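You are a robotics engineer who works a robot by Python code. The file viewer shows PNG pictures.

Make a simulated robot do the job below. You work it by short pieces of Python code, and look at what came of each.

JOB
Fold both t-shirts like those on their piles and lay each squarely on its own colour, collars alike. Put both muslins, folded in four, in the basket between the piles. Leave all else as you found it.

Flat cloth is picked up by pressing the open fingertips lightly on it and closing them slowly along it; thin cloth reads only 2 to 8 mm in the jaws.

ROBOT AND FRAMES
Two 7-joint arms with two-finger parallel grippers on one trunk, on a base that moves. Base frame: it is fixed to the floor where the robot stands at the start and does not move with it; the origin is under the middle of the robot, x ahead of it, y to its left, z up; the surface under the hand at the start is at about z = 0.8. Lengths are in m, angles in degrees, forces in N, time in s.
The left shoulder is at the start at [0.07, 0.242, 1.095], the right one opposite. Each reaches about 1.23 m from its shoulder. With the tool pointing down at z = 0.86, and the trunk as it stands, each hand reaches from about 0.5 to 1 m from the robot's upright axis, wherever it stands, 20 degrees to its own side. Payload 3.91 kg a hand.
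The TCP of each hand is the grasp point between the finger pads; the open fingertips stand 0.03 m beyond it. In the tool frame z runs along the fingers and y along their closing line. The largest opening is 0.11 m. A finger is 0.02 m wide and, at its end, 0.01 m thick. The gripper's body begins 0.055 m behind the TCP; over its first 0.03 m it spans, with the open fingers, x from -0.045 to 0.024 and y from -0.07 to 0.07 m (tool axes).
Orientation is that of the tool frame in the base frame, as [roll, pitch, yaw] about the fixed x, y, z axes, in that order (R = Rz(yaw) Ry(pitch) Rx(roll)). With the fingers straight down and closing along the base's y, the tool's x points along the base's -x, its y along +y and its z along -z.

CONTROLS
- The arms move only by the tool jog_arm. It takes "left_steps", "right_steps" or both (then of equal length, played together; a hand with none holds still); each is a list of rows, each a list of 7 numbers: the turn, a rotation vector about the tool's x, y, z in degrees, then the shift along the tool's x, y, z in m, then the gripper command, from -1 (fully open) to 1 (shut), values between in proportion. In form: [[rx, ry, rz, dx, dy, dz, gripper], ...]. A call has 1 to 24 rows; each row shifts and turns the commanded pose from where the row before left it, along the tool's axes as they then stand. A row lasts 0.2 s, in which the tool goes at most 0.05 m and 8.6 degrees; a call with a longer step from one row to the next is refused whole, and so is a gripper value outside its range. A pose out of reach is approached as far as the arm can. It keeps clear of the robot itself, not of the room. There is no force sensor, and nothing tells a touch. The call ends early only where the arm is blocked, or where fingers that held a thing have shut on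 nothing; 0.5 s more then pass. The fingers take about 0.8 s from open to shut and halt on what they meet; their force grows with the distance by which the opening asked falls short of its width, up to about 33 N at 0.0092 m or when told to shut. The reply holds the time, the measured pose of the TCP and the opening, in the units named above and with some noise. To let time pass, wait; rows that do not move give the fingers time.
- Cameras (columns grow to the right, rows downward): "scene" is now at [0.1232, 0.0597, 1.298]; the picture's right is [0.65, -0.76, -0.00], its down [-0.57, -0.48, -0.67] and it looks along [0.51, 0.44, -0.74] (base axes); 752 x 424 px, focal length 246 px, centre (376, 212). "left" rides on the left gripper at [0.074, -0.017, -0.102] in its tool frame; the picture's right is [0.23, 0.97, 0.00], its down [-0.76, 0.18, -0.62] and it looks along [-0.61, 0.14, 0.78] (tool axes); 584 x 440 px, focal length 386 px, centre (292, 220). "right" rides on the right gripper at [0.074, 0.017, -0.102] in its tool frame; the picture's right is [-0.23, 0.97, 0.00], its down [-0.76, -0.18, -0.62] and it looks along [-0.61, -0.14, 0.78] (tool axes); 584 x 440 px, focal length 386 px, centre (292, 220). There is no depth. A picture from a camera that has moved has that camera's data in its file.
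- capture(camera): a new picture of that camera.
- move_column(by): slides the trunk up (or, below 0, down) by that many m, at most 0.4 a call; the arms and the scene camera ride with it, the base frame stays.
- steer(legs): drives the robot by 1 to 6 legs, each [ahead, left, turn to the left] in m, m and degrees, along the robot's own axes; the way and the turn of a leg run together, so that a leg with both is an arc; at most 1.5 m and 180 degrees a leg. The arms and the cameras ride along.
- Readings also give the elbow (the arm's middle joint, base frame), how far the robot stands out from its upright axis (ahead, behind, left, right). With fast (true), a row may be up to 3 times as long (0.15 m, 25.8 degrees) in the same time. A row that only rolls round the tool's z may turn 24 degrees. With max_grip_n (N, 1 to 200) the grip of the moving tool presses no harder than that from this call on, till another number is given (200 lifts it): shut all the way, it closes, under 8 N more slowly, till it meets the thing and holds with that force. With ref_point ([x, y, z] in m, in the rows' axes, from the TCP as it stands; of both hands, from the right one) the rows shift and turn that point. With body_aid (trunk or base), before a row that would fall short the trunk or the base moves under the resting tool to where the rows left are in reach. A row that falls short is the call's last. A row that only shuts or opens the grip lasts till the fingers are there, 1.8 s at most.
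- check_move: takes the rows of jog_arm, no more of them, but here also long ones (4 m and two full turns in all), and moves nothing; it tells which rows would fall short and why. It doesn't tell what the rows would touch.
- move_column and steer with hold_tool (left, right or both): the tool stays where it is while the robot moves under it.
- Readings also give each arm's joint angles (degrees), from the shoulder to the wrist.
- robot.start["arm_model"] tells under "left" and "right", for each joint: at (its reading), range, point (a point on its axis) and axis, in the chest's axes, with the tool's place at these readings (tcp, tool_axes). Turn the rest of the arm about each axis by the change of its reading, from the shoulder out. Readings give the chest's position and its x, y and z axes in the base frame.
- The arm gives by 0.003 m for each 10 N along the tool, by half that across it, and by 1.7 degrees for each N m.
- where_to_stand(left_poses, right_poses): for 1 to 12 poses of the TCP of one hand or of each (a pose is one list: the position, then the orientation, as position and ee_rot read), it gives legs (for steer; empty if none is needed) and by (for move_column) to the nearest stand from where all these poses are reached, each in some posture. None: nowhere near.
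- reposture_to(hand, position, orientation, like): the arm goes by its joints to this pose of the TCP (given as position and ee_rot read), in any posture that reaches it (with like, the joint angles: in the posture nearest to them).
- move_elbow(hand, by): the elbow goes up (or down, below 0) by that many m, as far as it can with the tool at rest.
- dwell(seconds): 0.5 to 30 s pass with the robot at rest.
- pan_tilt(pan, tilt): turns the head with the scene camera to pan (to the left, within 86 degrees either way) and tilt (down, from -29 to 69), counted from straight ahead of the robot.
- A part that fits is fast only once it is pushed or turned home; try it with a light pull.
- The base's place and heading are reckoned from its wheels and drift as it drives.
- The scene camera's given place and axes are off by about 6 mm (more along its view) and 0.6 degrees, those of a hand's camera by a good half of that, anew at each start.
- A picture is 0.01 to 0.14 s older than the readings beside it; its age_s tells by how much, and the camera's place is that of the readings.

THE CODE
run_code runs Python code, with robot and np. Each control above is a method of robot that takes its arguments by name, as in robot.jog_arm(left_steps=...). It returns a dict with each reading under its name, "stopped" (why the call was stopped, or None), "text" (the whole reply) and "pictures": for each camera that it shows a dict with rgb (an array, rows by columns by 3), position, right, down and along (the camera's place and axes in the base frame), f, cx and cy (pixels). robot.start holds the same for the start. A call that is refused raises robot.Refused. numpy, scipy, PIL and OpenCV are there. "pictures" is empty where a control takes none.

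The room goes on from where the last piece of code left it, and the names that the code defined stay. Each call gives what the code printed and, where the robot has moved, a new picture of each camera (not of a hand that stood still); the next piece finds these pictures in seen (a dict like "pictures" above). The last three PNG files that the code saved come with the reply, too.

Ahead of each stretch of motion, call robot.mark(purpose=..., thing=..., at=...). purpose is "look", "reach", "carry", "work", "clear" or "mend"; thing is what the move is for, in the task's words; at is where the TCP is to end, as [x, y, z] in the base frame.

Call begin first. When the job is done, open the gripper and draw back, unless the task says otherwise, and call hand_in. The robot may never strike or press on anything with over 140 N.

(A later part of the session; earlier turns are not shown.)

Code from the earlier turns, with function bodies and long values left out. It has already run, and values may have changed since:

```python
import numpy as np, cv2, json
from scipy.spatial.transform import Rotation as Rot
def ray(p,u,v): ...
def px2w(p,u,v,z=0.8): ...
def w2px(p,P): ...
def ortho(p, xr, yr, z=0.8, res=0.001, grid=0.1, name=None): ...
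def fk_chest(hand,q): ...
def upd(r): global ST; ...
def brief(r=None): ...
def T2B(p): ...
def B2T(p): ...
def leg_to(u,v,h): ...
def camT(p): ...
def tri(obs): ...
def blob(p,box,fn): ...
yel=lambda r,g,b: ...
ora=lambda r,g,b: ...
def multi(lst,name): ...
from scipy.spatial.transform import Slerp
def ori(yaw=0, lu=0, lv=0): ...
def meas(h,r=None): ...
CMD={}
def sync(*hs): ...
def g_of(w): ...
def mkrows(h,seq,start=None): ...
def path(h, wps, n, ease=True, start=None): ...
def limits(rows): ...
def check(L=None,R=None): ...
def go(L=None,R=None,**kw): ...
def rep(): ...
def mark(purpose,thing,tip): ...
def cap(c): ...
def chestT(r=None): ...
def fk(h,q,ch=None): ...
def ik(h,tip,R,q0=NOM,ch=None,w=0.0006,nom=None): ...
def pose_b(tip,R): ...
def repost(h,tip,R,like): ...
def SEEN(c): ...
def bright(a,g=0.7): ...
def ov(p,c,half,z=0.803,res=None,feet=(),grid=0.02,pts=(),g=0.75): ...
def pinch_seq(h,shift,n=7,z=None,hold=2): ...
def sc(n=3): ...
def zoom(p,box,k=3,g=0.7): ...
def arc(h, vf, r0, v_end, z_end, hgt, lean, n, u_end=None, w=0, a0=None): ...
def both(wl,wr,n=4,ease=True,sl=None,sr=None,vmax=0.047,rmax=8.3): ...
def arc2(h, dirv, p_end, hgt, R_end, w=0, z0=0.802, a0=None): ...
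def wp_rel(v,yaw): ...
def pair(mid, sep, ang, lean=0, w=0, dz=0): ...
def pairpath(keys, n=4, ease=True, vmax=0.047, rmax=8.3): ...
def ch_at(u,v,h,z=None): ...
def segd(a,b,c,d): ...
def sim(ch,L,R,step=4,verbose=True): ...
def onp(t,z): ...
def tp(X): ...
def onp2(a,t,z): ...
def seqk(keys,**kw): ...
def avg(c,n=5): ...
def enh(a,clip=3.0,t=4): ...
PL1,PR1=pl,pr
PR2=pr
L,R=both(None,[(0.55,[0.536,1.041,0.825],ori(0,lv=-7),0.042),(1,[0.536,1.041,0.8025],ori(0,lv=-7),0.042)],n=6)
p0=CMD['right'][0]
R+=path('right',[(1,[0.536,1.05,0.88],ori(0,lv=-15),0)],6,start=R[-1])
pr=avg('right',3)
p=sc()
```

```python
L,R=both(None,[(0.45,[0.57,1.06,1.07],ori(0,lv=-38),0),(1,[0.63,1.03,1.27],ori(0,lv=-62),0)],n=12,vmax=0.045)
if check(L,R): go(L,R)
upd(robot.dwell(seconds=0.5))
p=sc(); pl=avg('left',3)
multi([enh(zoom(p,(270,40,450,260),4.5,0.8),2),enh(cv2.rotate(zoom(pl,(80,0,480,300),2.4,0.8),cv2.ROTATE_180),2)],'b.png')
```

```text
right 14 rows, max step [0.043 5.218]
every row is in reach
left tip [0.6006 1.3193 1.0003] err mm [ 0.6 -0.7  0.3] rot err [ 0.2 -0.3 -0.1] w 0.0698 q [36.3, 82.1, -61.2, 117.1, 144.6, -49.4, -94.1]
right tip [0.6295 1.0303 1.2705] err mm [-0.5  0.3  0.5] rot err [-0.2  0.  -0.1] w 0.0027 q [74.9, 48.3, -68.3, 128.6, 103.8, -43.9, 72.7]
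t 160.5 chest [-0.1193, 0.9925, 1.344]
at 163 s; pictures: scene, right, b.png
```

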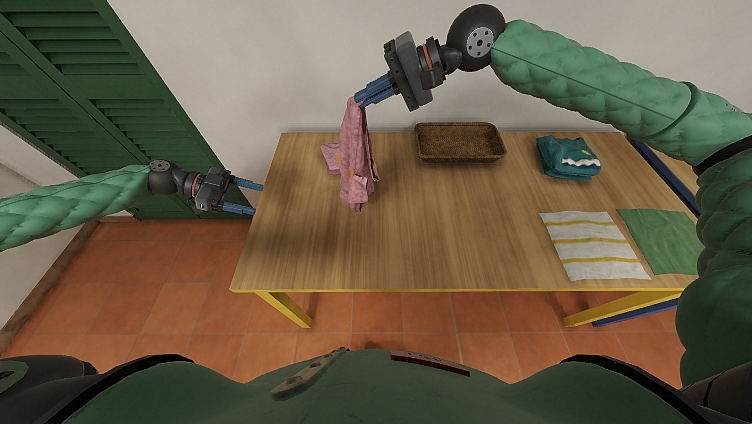

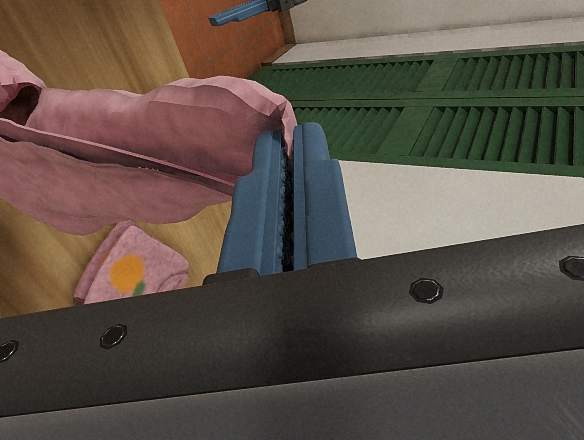

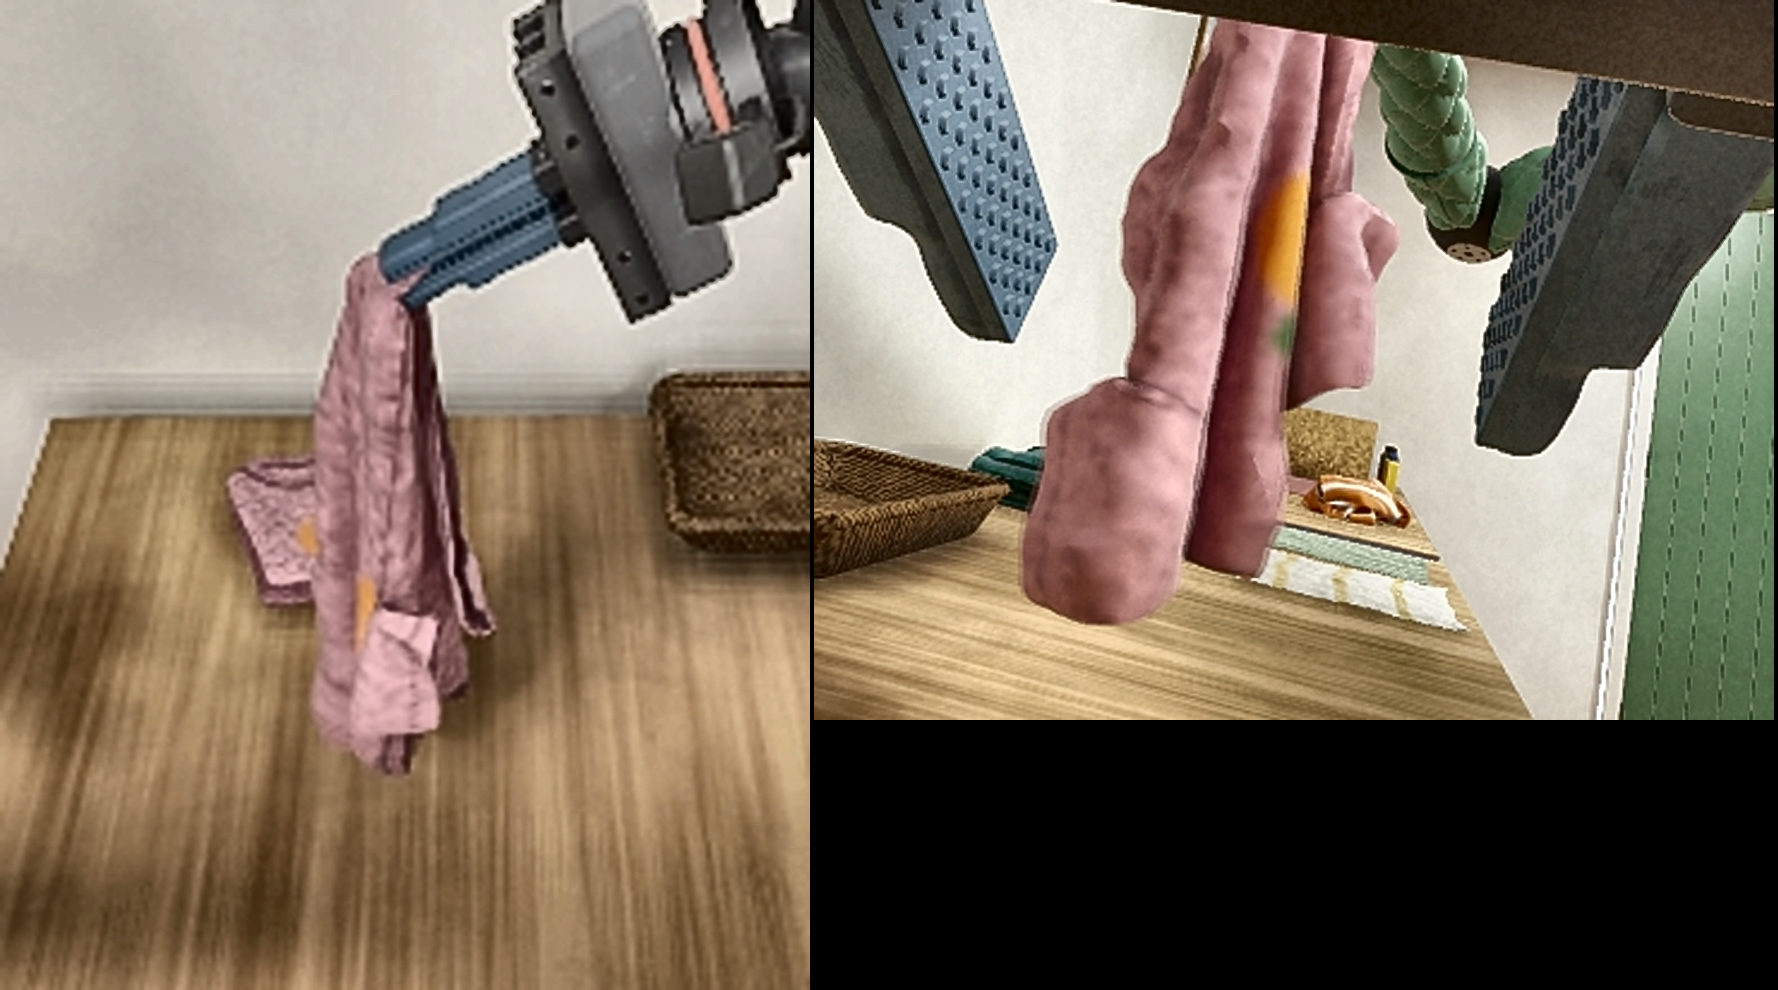

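```python
pr=avg('right',3); p=sc(8)
tipR=meas('right')[0]
d=ray(p,378,180.5)
for t in np.arange(0.55,0.85,0.03):
    X=p['position']+t*d; print(round(t,2),X,'dist',round(np.linalg.norm(X-tipR),3),'left px',w2px(pl,X).round(),'right px',w2px(pr,X).round())
multi([enh(zoom(p,(330,90,395,220),8,0.8),2),enh(zoom(pr,(0,40,320,260),3.5,0.8),2)],'b.png')
```

```text
0.55 [0.5473 0.9897 1.1255] dist 0.171 left px [206. 226.] right px [-131.   13.]
0.58 [0.5675 0.9892 1.103 ] dist 0.183 left px [225. 212.] right px [-107.   69.]
0.61 [0.5877 0.9888 1.0805] dist 0.199 left px [244. 197.] right px [-89. 113.]
0.64 [0.6079 0.9883 1.058 ] dist 0.218 left px [263. 183.] right px [-75. 146.]
0.67 [0.6281 0.9879 1.0355] dist 0.239 left px [283. 168.] right px [-63. 174.]
0.7 [0.6484 0.9874 1.013 ] dist 0.262 left px [302. 153.] right px [-54. 196.]
0.73 [0.6686 0.987  0.9905] dist 0.286 left px [322. 139.] right px [-46. 215.]
0.76 [0.6888 0.9865 0.968 ] dist 0.311 left px [341. 124.] right px [-39. 231.]
0.79 [0.709  0.9861 0.9455] dist 0.337 left px [361. 109.] right px [-34. 245.]
0.82 [0.7292 0.9856 0.9231] dist 0.364 left px [381.  94.] right px [-29. 257.]
at 163 s; pictures: b.png
```

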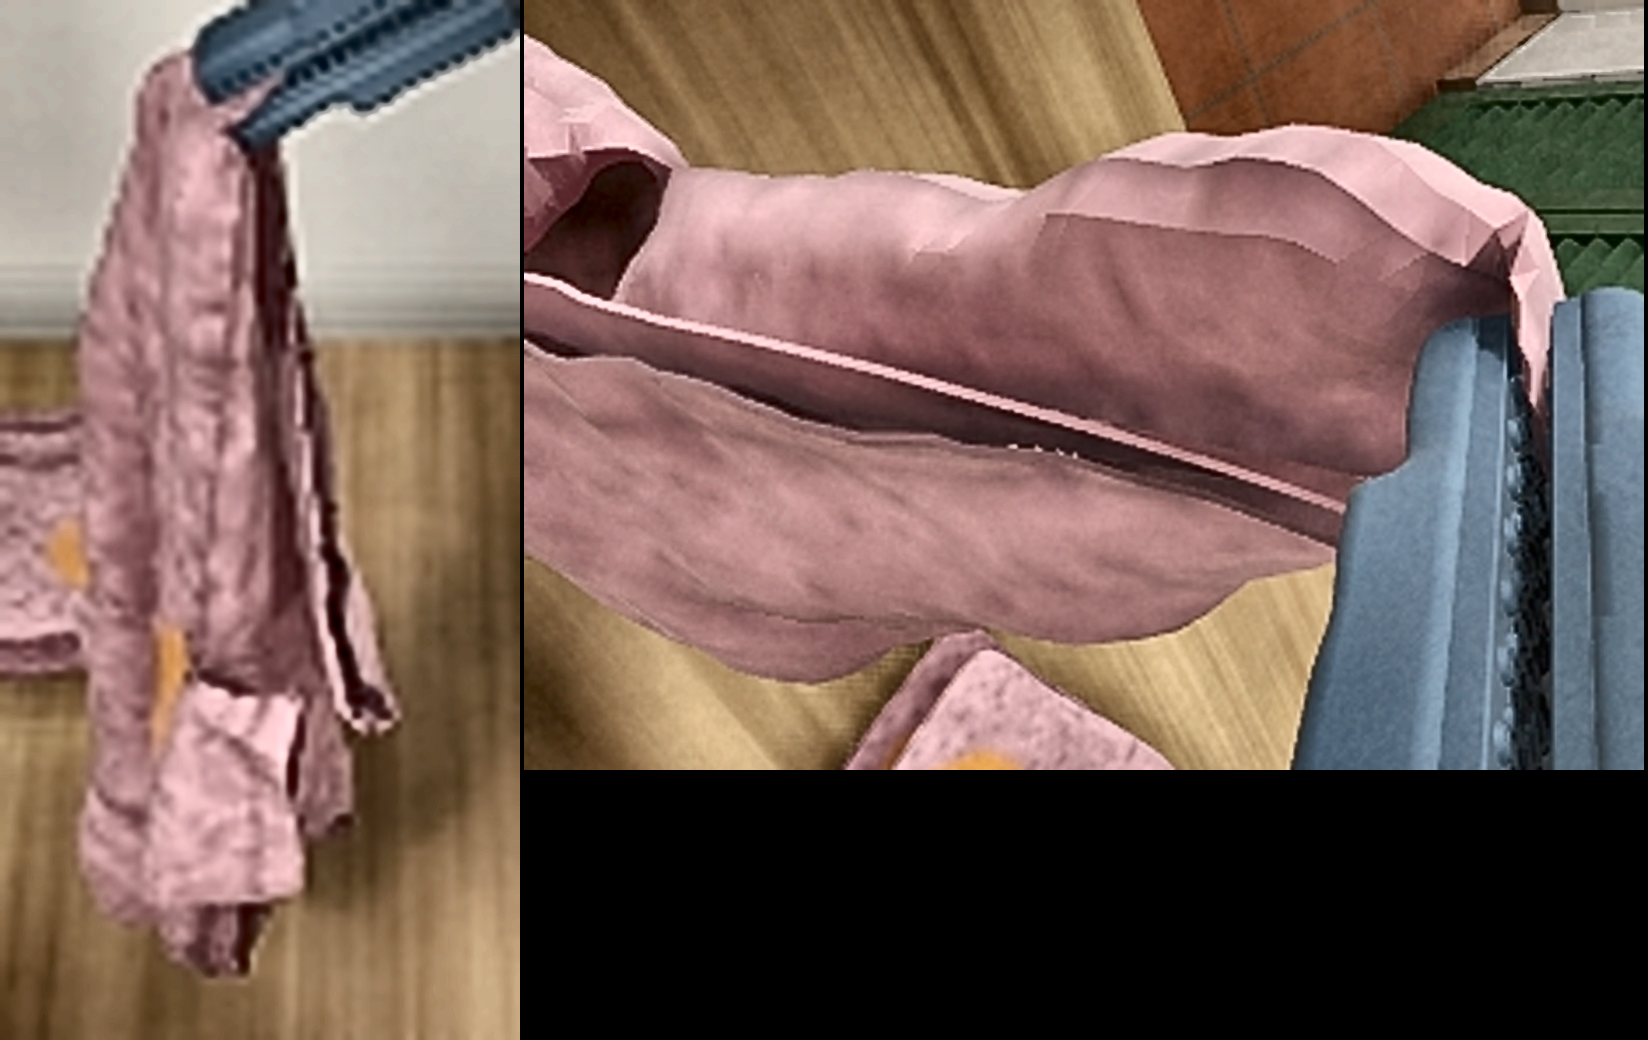

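```python
def orih(head,lean,yaw_off=0):
    # fingers point toward heading `head`, `lean` degrees from straight down; yaw_off 0: camera below, closing level
    a=np.radians(head+180); return ori(head+yaw_off,lean*np.cos(a),lean*np.sin(a))
def simq(h,Q,step=3):
    q=np.array(ST[h+'_joint angles'])
    for i in sorted(set(list(range(0,len(Q),step))+[len(Q)-1])):
        q,e,er=ik(h,Q[i][0],Q[i][1],q0=q,nom=q,w=0.001); print(h,i,q.round(),round(e,4),'elbow',fk(h,q)[2][3].round(2))
sync()
Rz=lambda a:Rot.from_euler('z',a,degrees=True).as_matrix()
RR=Rz(-65)@ori(0,lv=-62)
L,R=both([(1,[0.575,1.135,1.09],orih(-48,72),0.06)],[(1,[0.72,1.0,1.27],RR,0)],n=16)
simq('left',L,5); simq('right',R,5)
ok=check(L,R)
```

```text
left 0 [ 36.  82. -61. 117. 145. -48. -94.] 0.0 elbow [0.2  1.77 1.27]
left 5 [ 35.  83. -61. 126. 144. -30. -86.] 0.0 elbow [0.19 1.77 1.28]
left 10 [  9.  75. -35. 140.  64. -16.  -2.] 0.0004 elbow [0.17 1.75 1.2 ]
left 15 [  5.  62. -28. 142.  41. -27.  17.] 0.025 elbow [0.17 1.71 1.08]
right 0 [ 75.  48. -69. 128. 101. -43.  75.] 0.0 elbow [0.48 0.37 1.26]
right 5 [ 75.  49. -69. 132.  74. -43. 107.] 0.0001 elbow [0.48 0.37 1.26]
right 10 [ 78.  44. -73. 136.  41. -62. 147.] 0.0001 elbow [0.51 0.39 1.27]
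right 15 [ 82.  40. -77. 135.  33. -76. 161.] 0.0 elbow [0.54 0.42 1.29]
left 16 rows, max step [0.021 4.092]
right 16 rows, max step [0.006 6.23 ]
left hand would fall short: row 14, 15, 16 (row 14: joint 4 at its end (1 is at the shoulder); short by 0.008 m and 1.0 degrees; the last pose is in reach with the trunk moved by 0.05 m; with body_aid the robot looks for a place from which the rows are in reach)
at 163 s; pictures: scene
```

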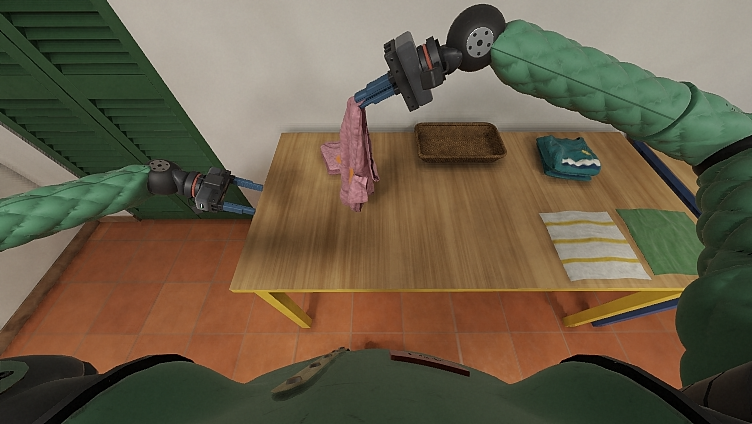

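```python
RR=Rz(-55)@ori(0,lv=-60)
L,R=both([(1,[0.635,1.0,1.095],orih(-42,52),0.06)],[(1,[0.80,0.90,1.27],RR,0)],n=16)
simq('left',L,5); simq('right',R,5)
mark('reach','pink t-shirt: second hem corner',[0.74,0.915,1.09])
if check(L,R):
    go(L,R); upd(robot.dwell(seconds=0.6))
    p=sc(6); pl=avg('left',3); pr=avg('right',3)
    multi([enh(zoom(p,(320,40,480,220),5,0.8),2),enh(cv2.rotate(zoom(pl,(80,0,480,300),2.4,0.8),cv2.ROTATE_180),2)],'b.png')
```

```text
left 0 [ 36.  81. -61. 117. 144. -48. -92.] 0.0 elbow [0.2  1.76 1.26]
left 5 [ 40.  78. -62. 128. 118. -30. -57.] 0.0001 elbow [0.22 1.76 1.25]
left 10 [ 42.  59. -58. 139.  46. -48.  26.] 0.0002 elbow [0.34 1.68 1.13]
left 15 [ 49.  45. -63. 140.  32. -69.  44.] 0.0001 elbow [0.43 1.59 1.09]
right 0 [ 75.  48. -69. 128. 102. -44.  74.] 0.0 elbow [0.48 0.37 1.26]
right 5 [ 76.  52. -69. 128.  86. -42.  93.] 0.0 elbow [0.46 0.35 1.27]
right 10 [ 77.  53. -70. 128.  60. -48. 123.] 0.0 elbow [0.45 0.33 1.28]
right 15 [ 78.  53. -72. 126.  50. -54. 136.] 0.0 elbow [0.45 0.34 1.28]
left 16 rows, max step [0.033 4.768]
right 16 rows, max step [0.018 5.273]
every row is in reach
left tip [0.6354 1.0006 1.0947] err mm [ 0.4  0.6 -0.3] rot err [-0.2  0.   0.1] w 0.0608 q [50.9, 45.5, -65.4, 141.2, 31.7, -69.2, 46.6]
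right tip [0.8004 0.9006 1.2709] err mm [0.4 0.6 0.9] rot err [ 0.1 -0.   0.1] w 0.0027 q [76.2, 52.9, -68.6, 127.4, 49.9, -55.9, 135.4]
t 167.2 chest [-0.1173, 0.9895, 1.3439]
at 170 s; pictures: scene, right, left, b.png
```

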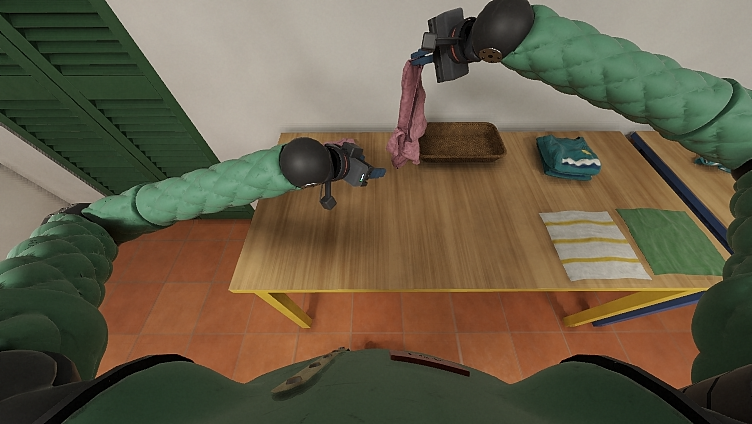

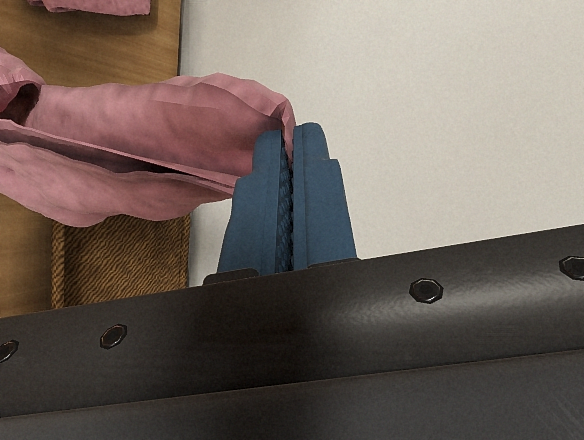

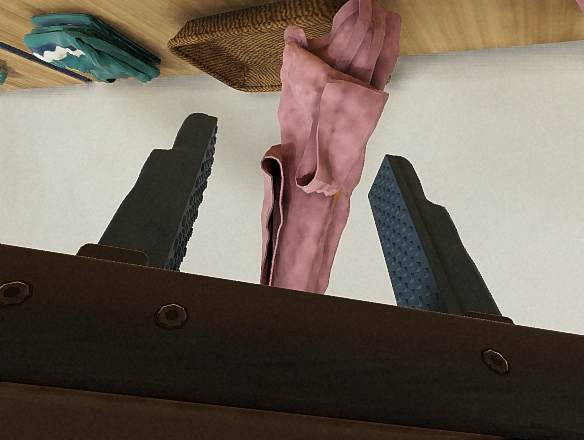

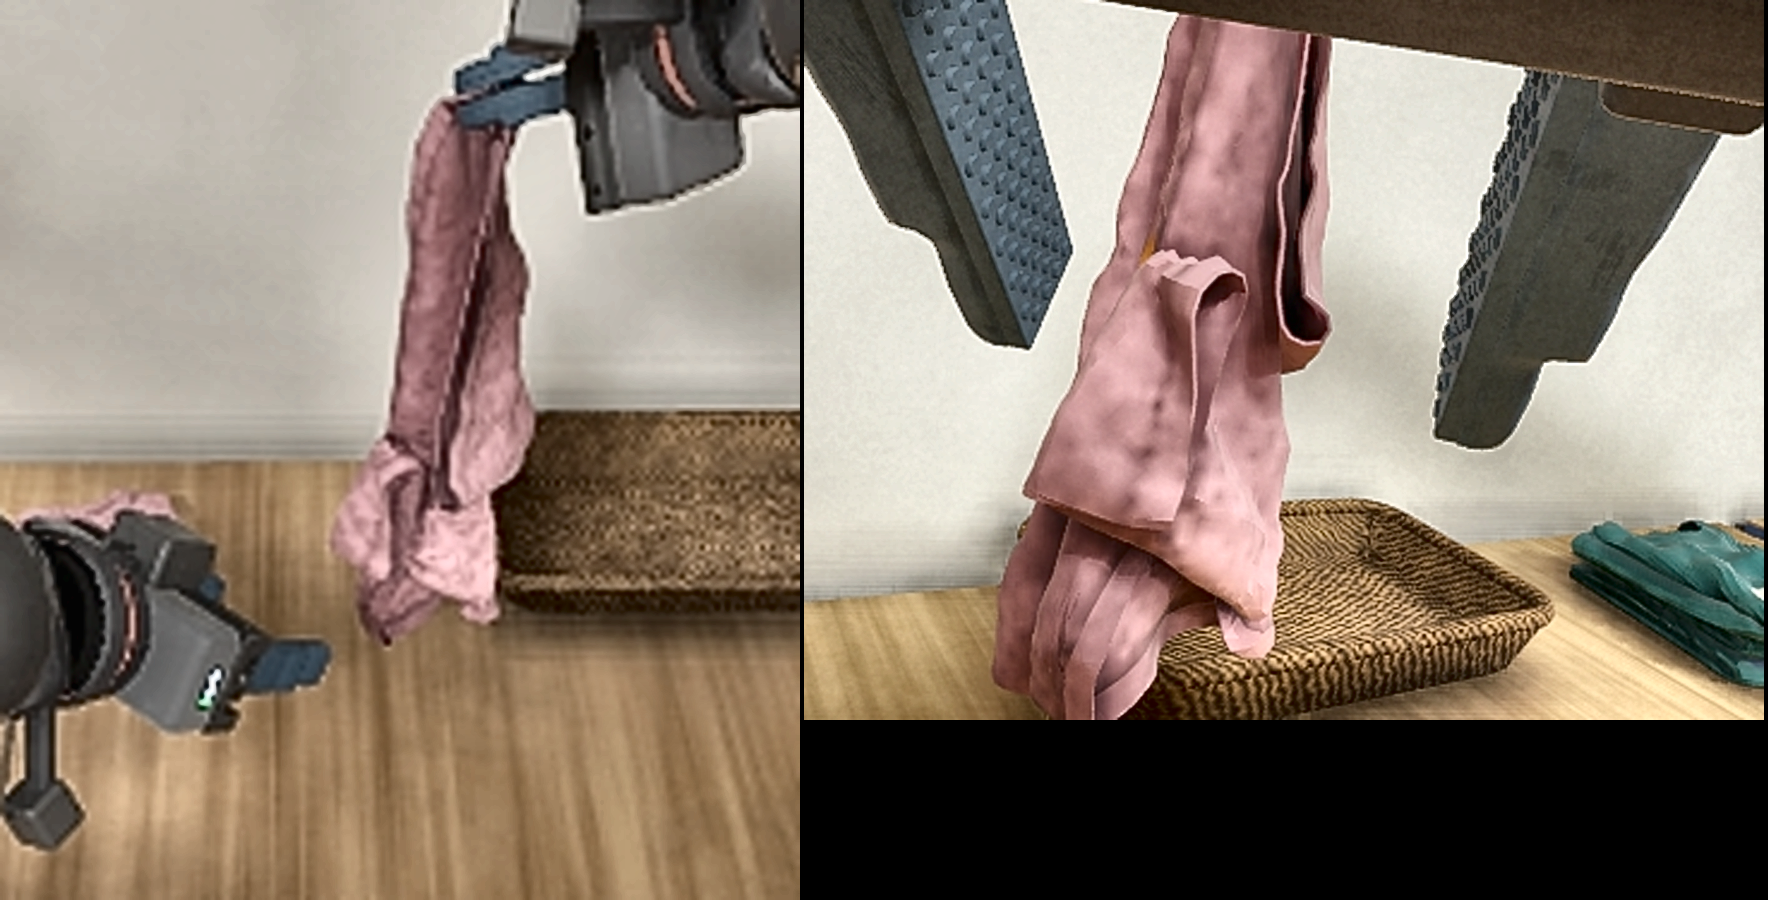

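```python
for n,o in dict(B=[(pl,(271,157)),(p,(408.4,141.2))],hem_up=[(pl,(276,230)),(p,(409.5,120))],cuff=[(pl,(308,184)),(p,(402,133))],cuff2=[(pl,(335,193)),(p,(397,128))],low=[(pl,(365,0)),(p,(397,168))]).items():
    X,e=tri(o); print(n,X,e,'dist to A',np.linalg.norm(X-meas('right')[0]).round(3))
print(pl['position'],p['position'])
```

```text
B [0.7496 0.8971 1.0704] [array([-1.5, -1.6]), array([-0.3, -0.5])] dist to A 0.207
hem_up [0.7702 0.899  1.1263] [array([-2.1, -1.9]), array([-0.6, -0.6])] dist to A 0.148
cuff [0.773  0.9174 1.0836] [array([-4.4, -4. ]), array([-1.1, -1.2])] dist to A 0.19
cuff2 [0.7933 0.9315 1.0858] [array([-4.9, -4.1]), array([-1.3, -1.3])] dist to A 0.188
low [0.8092 0.9173 0.9084] [array([-4.2, -6.6]), array([-0.8, -1.6])] dist to A 0.363
[0.512  1.0875 1.1179] [0.1781 0.9941 1.5376]
at 170 s; pictures: none, as the robot has not moved
```

```python
sync('left')
oB=orih(-38,58); tB=np.array([0.770,0.884,1.079])
L,R=both([(1,tB-0.04*oB[:,2],oB,0.032)],None,n=8)
if check(L,R): go(L,R)
p=sc(4); pl=avg('left',3)
multi([enh(zoom(p,(350,80,450,180),8,0.8),2),enh(cv2.rotate(zoom(pl,(120,0,480,300),2.6,0.8),cv2.ROTATE_180),2)],'b.png')
print(w2px(pl,[0.7496,0.8971,1.0704]),w2px(pl,tB))
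```

```text
left 8 rows, max step [0.027 1.318]
every row is in reach
left tip [0.7427 0.904  1.1002] err mm [-0.6 -0.9 -0. ] rot err [0.1 0.3 0.1] w 0.0308 q [53.1, 31.7, -65.9, 126.6, 24.0, -68.1, 47.3]
right tip [0.7999 0.9002 1.2704] err mm [-0.1  0.2  0.4] rot err [ 0.1 -0.   0.1] w 0.0027 q [76.1, 52.9, -68.6, 127.6, 49.7, -56.0, 135.5]
t 173.0 chest [-0.1164, 0.9885, 1.3443]
[301.8654  88.3614] [295.3071 118.867 ]
at 173 s; pictures: scene, left, b.png
```

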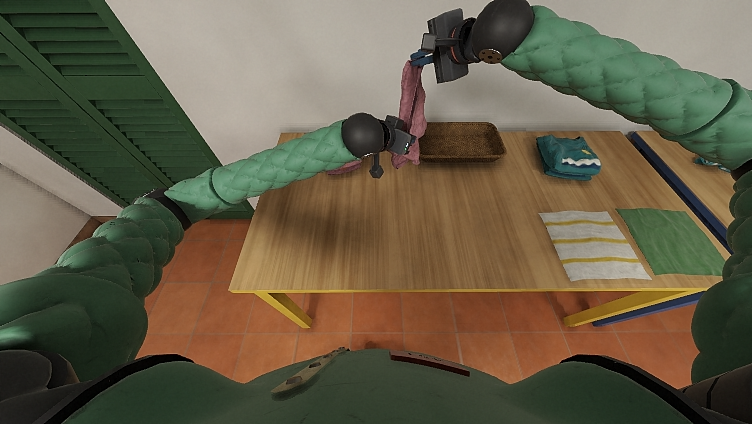

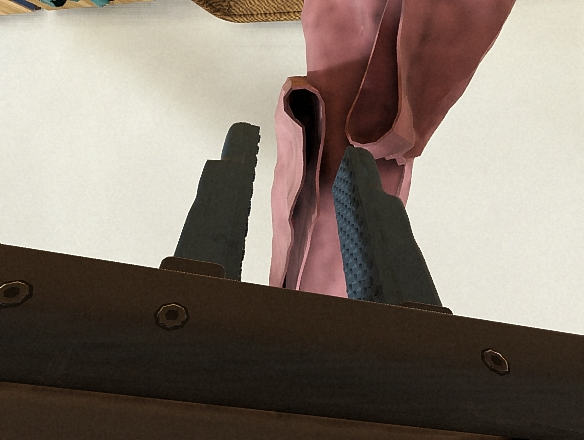

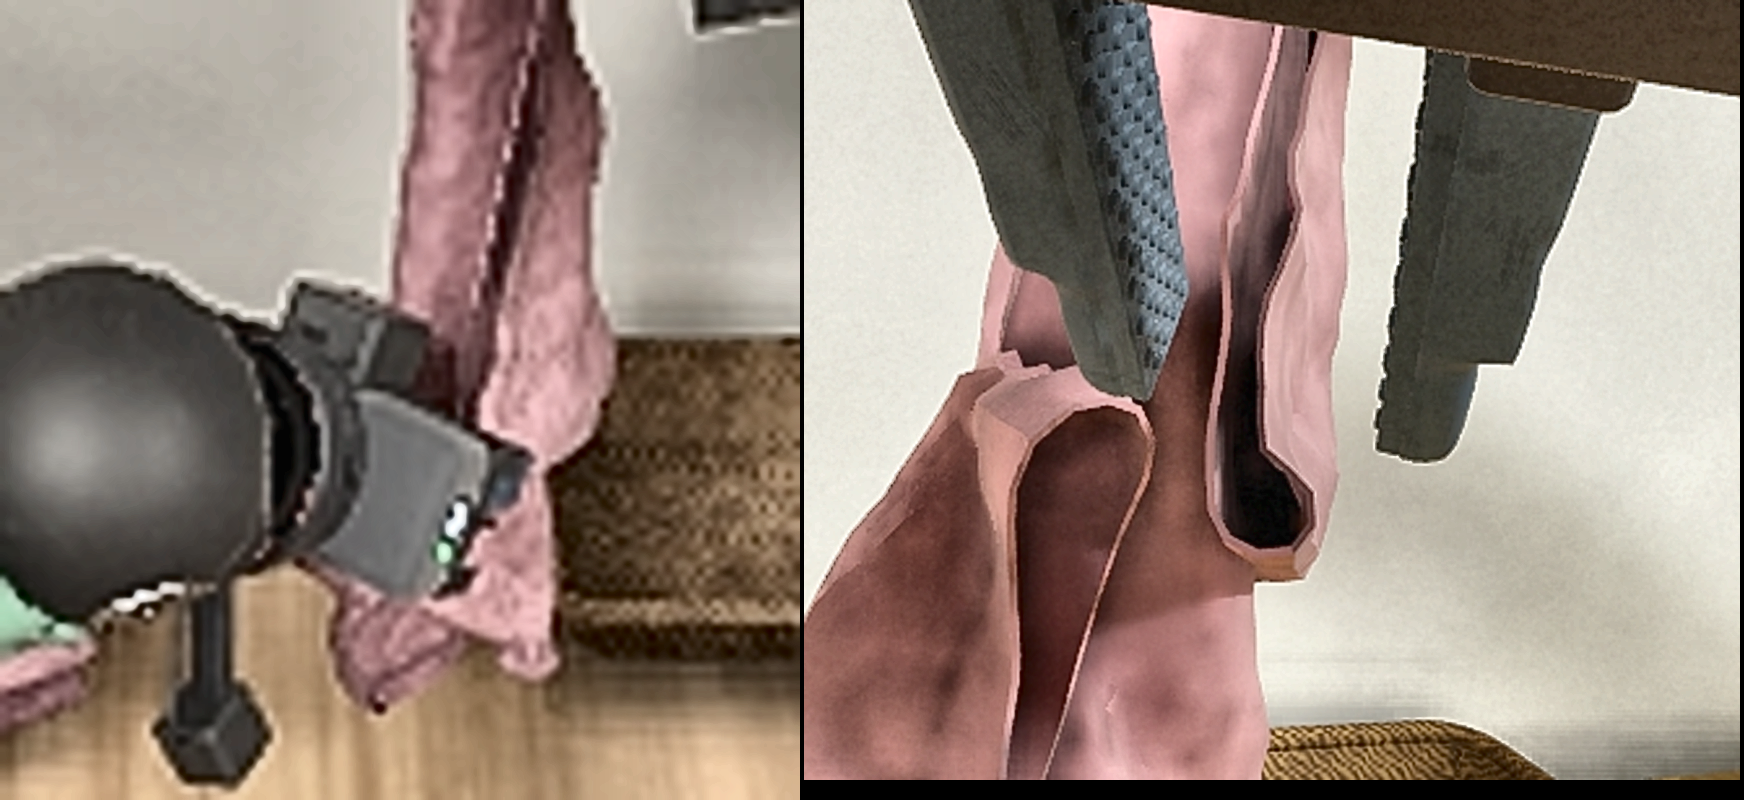

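```python
lat=np.array([0.616,0.788,0]); tB2=tB-0.002*lat
L=path('left',[(1,tB2,oB,0.030)],4); L+=path('left',[(1,tB2,oB,0.0)],3,ease=False,start=L[-1]); L+=[L[-1]]*2
go(L,None)
mark('work','pink t-shirt: spread the hem',[0.72,1.0,1.24])
L=path('left',[(1,[0.715,0.92,1.115],oB,0.0)],5); go(L,None)
p=sc(4); pl=avg('left',3)
multi([enh(zoom(p,(340,40,460,180),6,0.8),2),enh(cv2.rotate(zoom(pl,(120,0,480,300),2.6,0.8),cv2.ROTATE_180),2)],'b.png')
```

```text
left tip [0.7681 0.8817 1.079 ] err mm [-0.7 -0.7 -0. ] rot err [ 0.3 -0.1  0. ] w 0.0027 q [52.6, 29.1, -66.7, 121.9, 22.3, -65.7, 46.2]
right tip [0.7999 0.9002 1.2704] err mm [-0.1  0.2  0.4] rot err [ 0.1 -0.   0.1] w 0.0027 q [76.1, 52.9, -68.6, 127.6, 49.6, -56.0, 135.6]
t 180.5 chest [-0.1162, 0.9883, 1.3443]
left tip [0.7142 0.9193 1.1161] err mm [-0.8 -0.7  1.1] rot err [ 0.2 -0.2  0. ] w 0.0027 q [52.9, 33.5, -65.1, 131.1, 24.2, -70.7, 48.2]
right tip [0.7998 0.9003 1.2704] err mm [-0.2  0.3  0.4] rot err [ 0.1 -0.   0.1] w 0.0027 q [76.1, 52.9, -68.6, 127.6, 49.8, -55.9, 135.5]
t 181.9 chest [-0.1167, 0.9888, 1.3436]
at 184 s; pictures: scene, left, b.png
```

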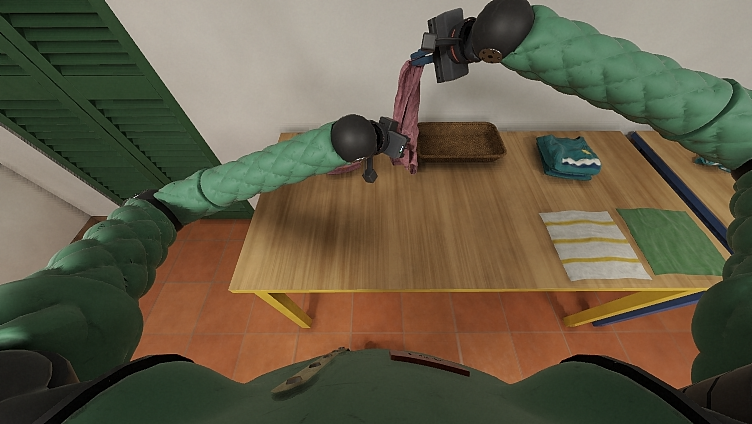

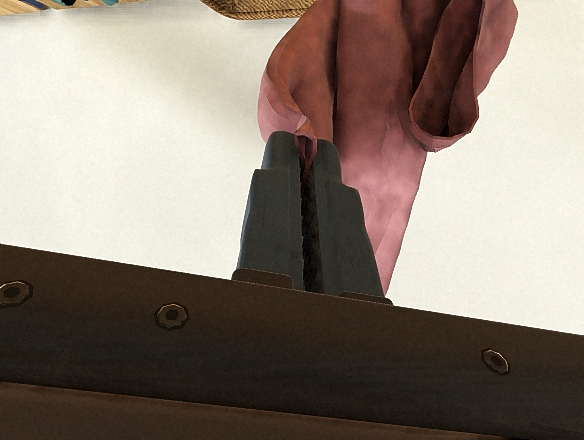

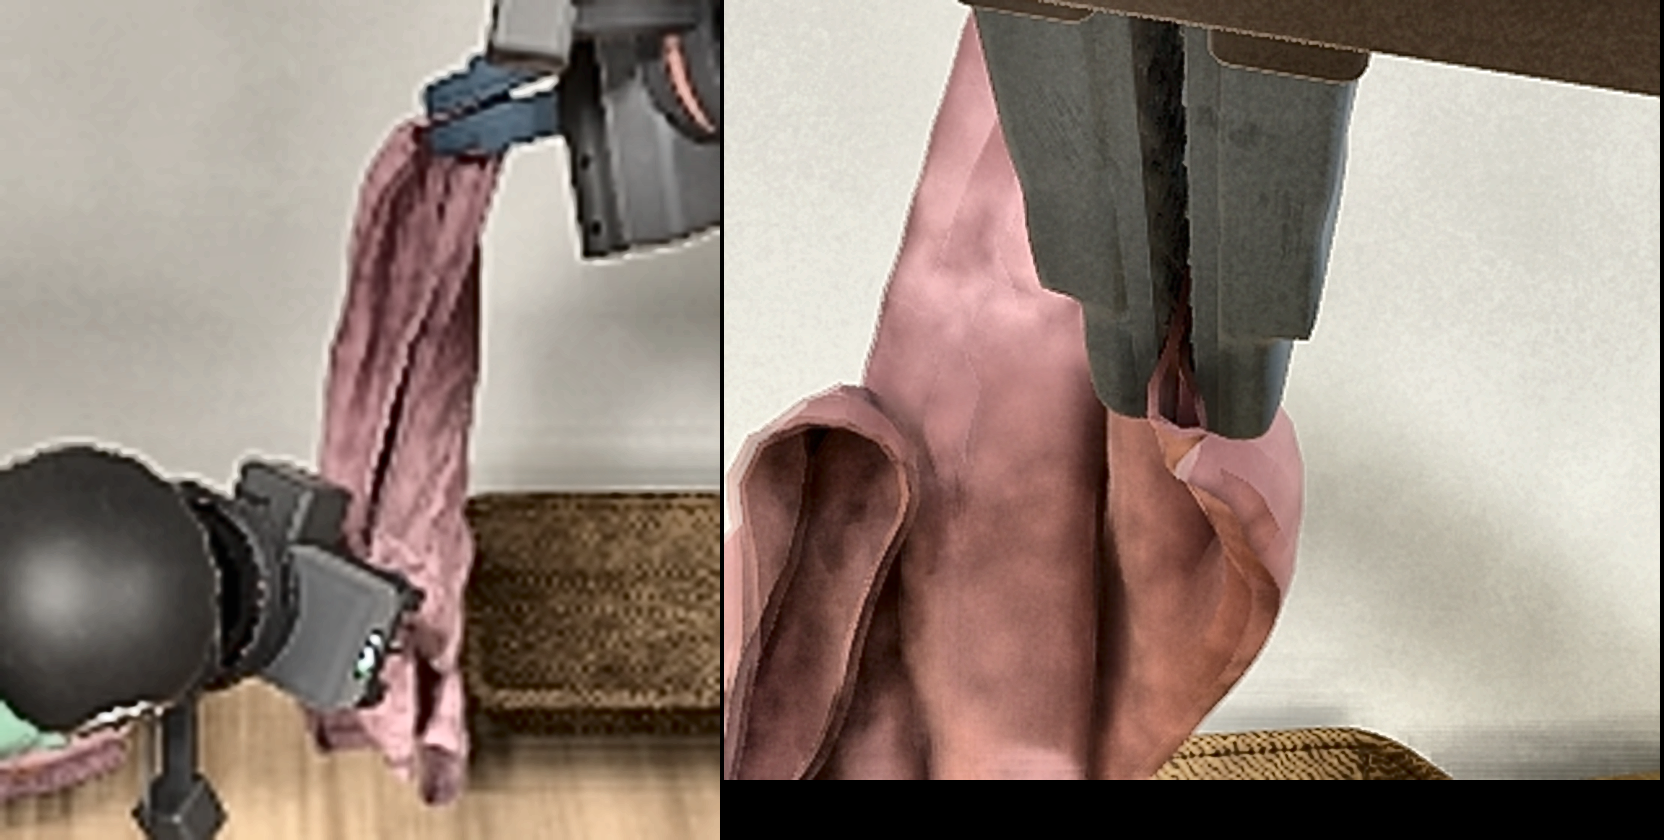

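```python
sync()
oL=ori(-90,lv=38); oR=ori(90,lv=-38)
sL=Slerp([0,1],Rot.from_matrix(np.array([CMD['left'][1],oL]))); sR=Slerp([0,1],Rot.from_matrix(np.array([CMD['right'][1],oR])))
mid0=(CMD['left'][0]+CMD['right'][0])/2; d0=CMD['left'][0]-CMD['right'][0]; print(np.linalg.norm(d0))
wl=[];wr=[]
for f in (0.25,0.5,0.75,1.0):
    e=d0/np.linalg.norm(d0)*(1-f)+np.array([0,1.,0])*f; e/=np.linalg.norm(e); ln=0.18+0.012*f
    m=mid0*(1-f)+np.array([0.68,0.93,1.23])*f
    wl.append((f,m+e*ln/2,sL(f).as_matrix(),0)); wr.append((f,m-e*ln/2,sR(f).as_matrix(),0))
L,R=both(wl,wr,n=16)
simq('left',L,6); simq('right',R,6)
if check(L,R):
    go(L,R); upd(robot.dwell(seconds=0.5))
    p=sc(6); pl=avg('left',3); pr=avg('right',3)
    multi([enh(zoom(p,(310,50,490,230),5,0.8),2)],'b.png')
```

```text
0.17747100331180857
left 0 [ 52.  34. -65. 130.  26. -69.  47.] 0.0 elbow [0.5  1.51 1.08]
left 6 [ 53.  38. -61. 131.  38. -66.  35.] 0.0 elbow [0.48 1.54 1.09]
left 12 [ 55.  43. -54. 130.  66. -66.   9.] 0.0 elbow [0.47 1.58 1.13]
left 18 [ 60.  43. -50. 125.  87. -76. -10.] 0.0 elbow [0.49 1.58 1.16]
left 24 [ 63.  42. -50. 122.  94. -81. -17.] 0.0 elbow [0.5  1.57 1.18]
right 0 [ 76.  52. -69. 126.  51. -55. 132.] 0.0 elbow [0.46 0.34 1.27]
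right 6 [ 73.  57. -66. 126.  64. -46.  99.] 0.0 elbow [0.42 0.31 1.26]
right 12 [ 69.  61. -60. 122.  99. -49.  29.] 0.0001 elbow [0.39 0.29 1.25]
right 18 [ 71.  60. -61. 121. 109. -65. -15.] 0.0 elbow [0.39 0.29 1.26]
right 24 [ 74.  59. -63. 121. 108. -72. -30.] 0.0 elbow [0.41 0.3  1.27]
left 25 rows, max step [0.012 3.434]
right 25 rows, max step [0.01  8.215]
every row is in reach
left tip [0.6813 1.0265 1.2295] err mm [ 1.3  0.5 -0.5] rot err [ 0. -0. -0.] w 0.0027 q [74.2, 46.9, -63.4, 122.6, 99.1, -71.6, -16.7]
right tip [0.6799 0.8345 1.2305] err mm [-0.1  0.5  0.5] rot err [ 0.1 -0.2 -0.1] w 0.0027 q [81.6, 61.3, -72.0, 122.6, 111.0, -67.8, -31.6]
t 189.5 chest [-0.1166, 0.9894, 1.3431]
at 190 s; pictures: scene, right, left, b.png
```

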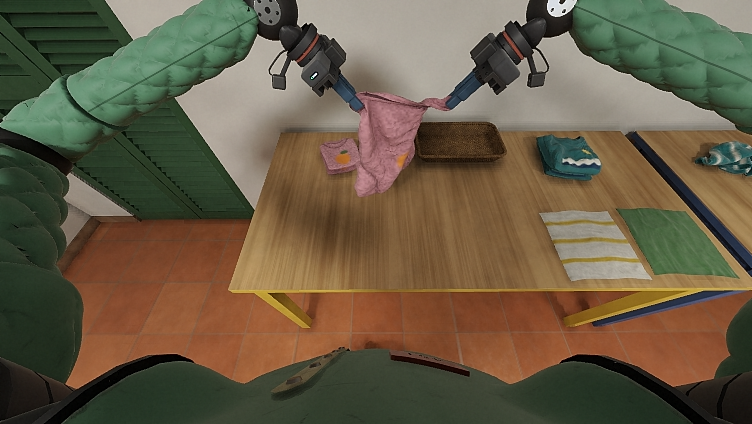

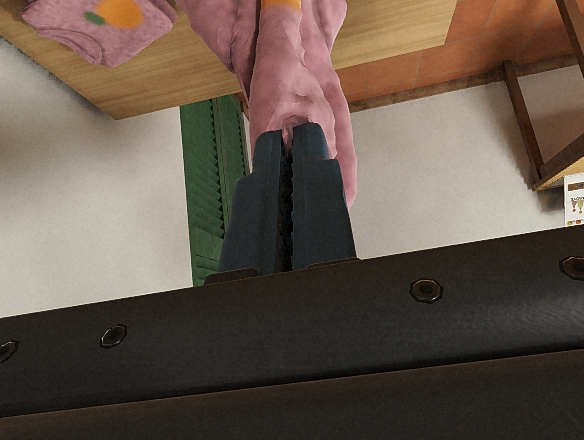

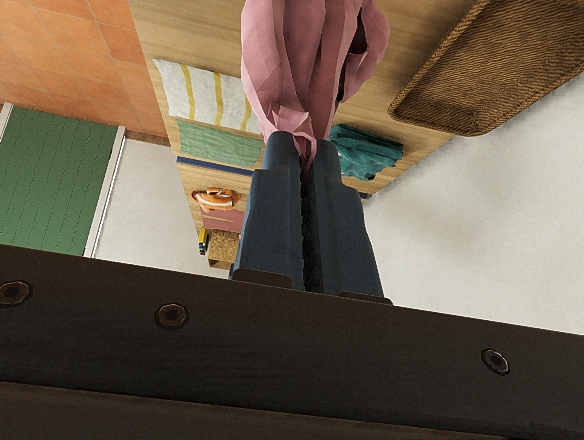

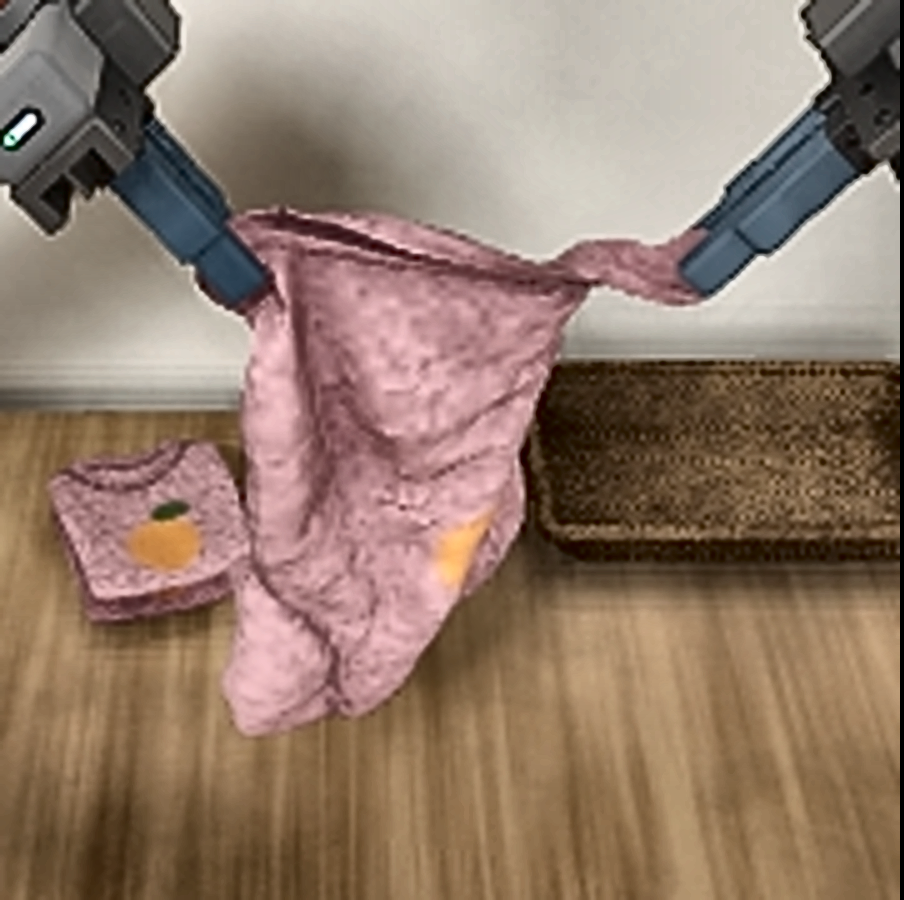

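```python
mark('mend','pink t-shirt: undo the twist and retake the hem corner',[0.66,0.78,1.08])
sync()
oL2=ori(-90,lv=25)
wl=[(0.25,[0.685,1.015,1.24],ori(-90,lv=36),0),(1,[0.76,0.98,1.265],oL2,0)]
wr=[(0.25,[0.68,0.845,1.22],ori(90,lv=-38),0.04),(0.55,[0.67,0.79,1.19],orih(80,45),0.06),(1,[0.655,0.79,1.08],orih(62,55),0.06)]
L,R=both(wl,wr,n=14)
simq('left',L,6); simq('right',R,6)
if check(L,R):
    go(L,R); upd(robot.dwell(seconds=0.8))
    p=sc(6); pl=avg('left',3); pr=avg('right',3)
    multi([enh(zoom(p,(310,40,470,220),5,0.8),2),enh(cv2.rotate(zoom(pr,(100,0,500,300),2.4,0.8),cv2.ROTATE_180),2)],'b.png')
```

```text
left 0 [ 74.  47. -64. 122.  99. -72. -18.] 0.0 elbow [0.5  1.6  1.25]
left 6 [ 78.  42. -65. 118.  99. -77. -15.] 0.0 elbow [0.54 1.57 1.28]
left 12 [ 83.  36. -68. 109.  98. -84. -17.] 0.0 elbow [0.58 1.52 1.31]
left 13 [ 84.  35. -69. 108.  98. -84. -17.] 0.0 elbow [0.58 1.51 1.31]
right 0 [ 81.  60. -72. 122. 110. -68. -31.] 0.0 elbow [0.41 0.29 1.31]
right 6 [ 77.  68. -73. 125. 110. -58. -31.] 0.0 elbow [0.34 0.26 1.3 ]
right 12 [ 64.  74. -78. 132.  87. -32. -13.] 0.0001 elbow [0.27 0.24 1.27]
right 13 [ 63.  74. -78. 132.  83. -30. -10.] 0.0 elbow [0.27 0.23 1.27]
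left 14 rows, max step [0.013 1.605]
right 14 rows, max step [0.031 4.734]
every row is in reach
left tip [0.7592 0.9797 1.2652] err mm [-0.8 -0.3  0.2] rot err [-0.1  0.3 -0. ] w 0.0027 q [83.8, 35.2, -68.3, 108.6, 97.9, -84.5, -16.2]
right tip [0.6557 0.7885 1.0804] err mm [ 0.7 -1.5  0.4] rot err [ 0.  -0.2  0.2] w 0.0597 q [62.9, 75.4, -78.2, 132.6, 83.7, -29.0, -11.0]
t 194.1 chest [-0.1167, 0.9874, 1.3452]
at 197 s; pictures: scene, right, left, b.png
```

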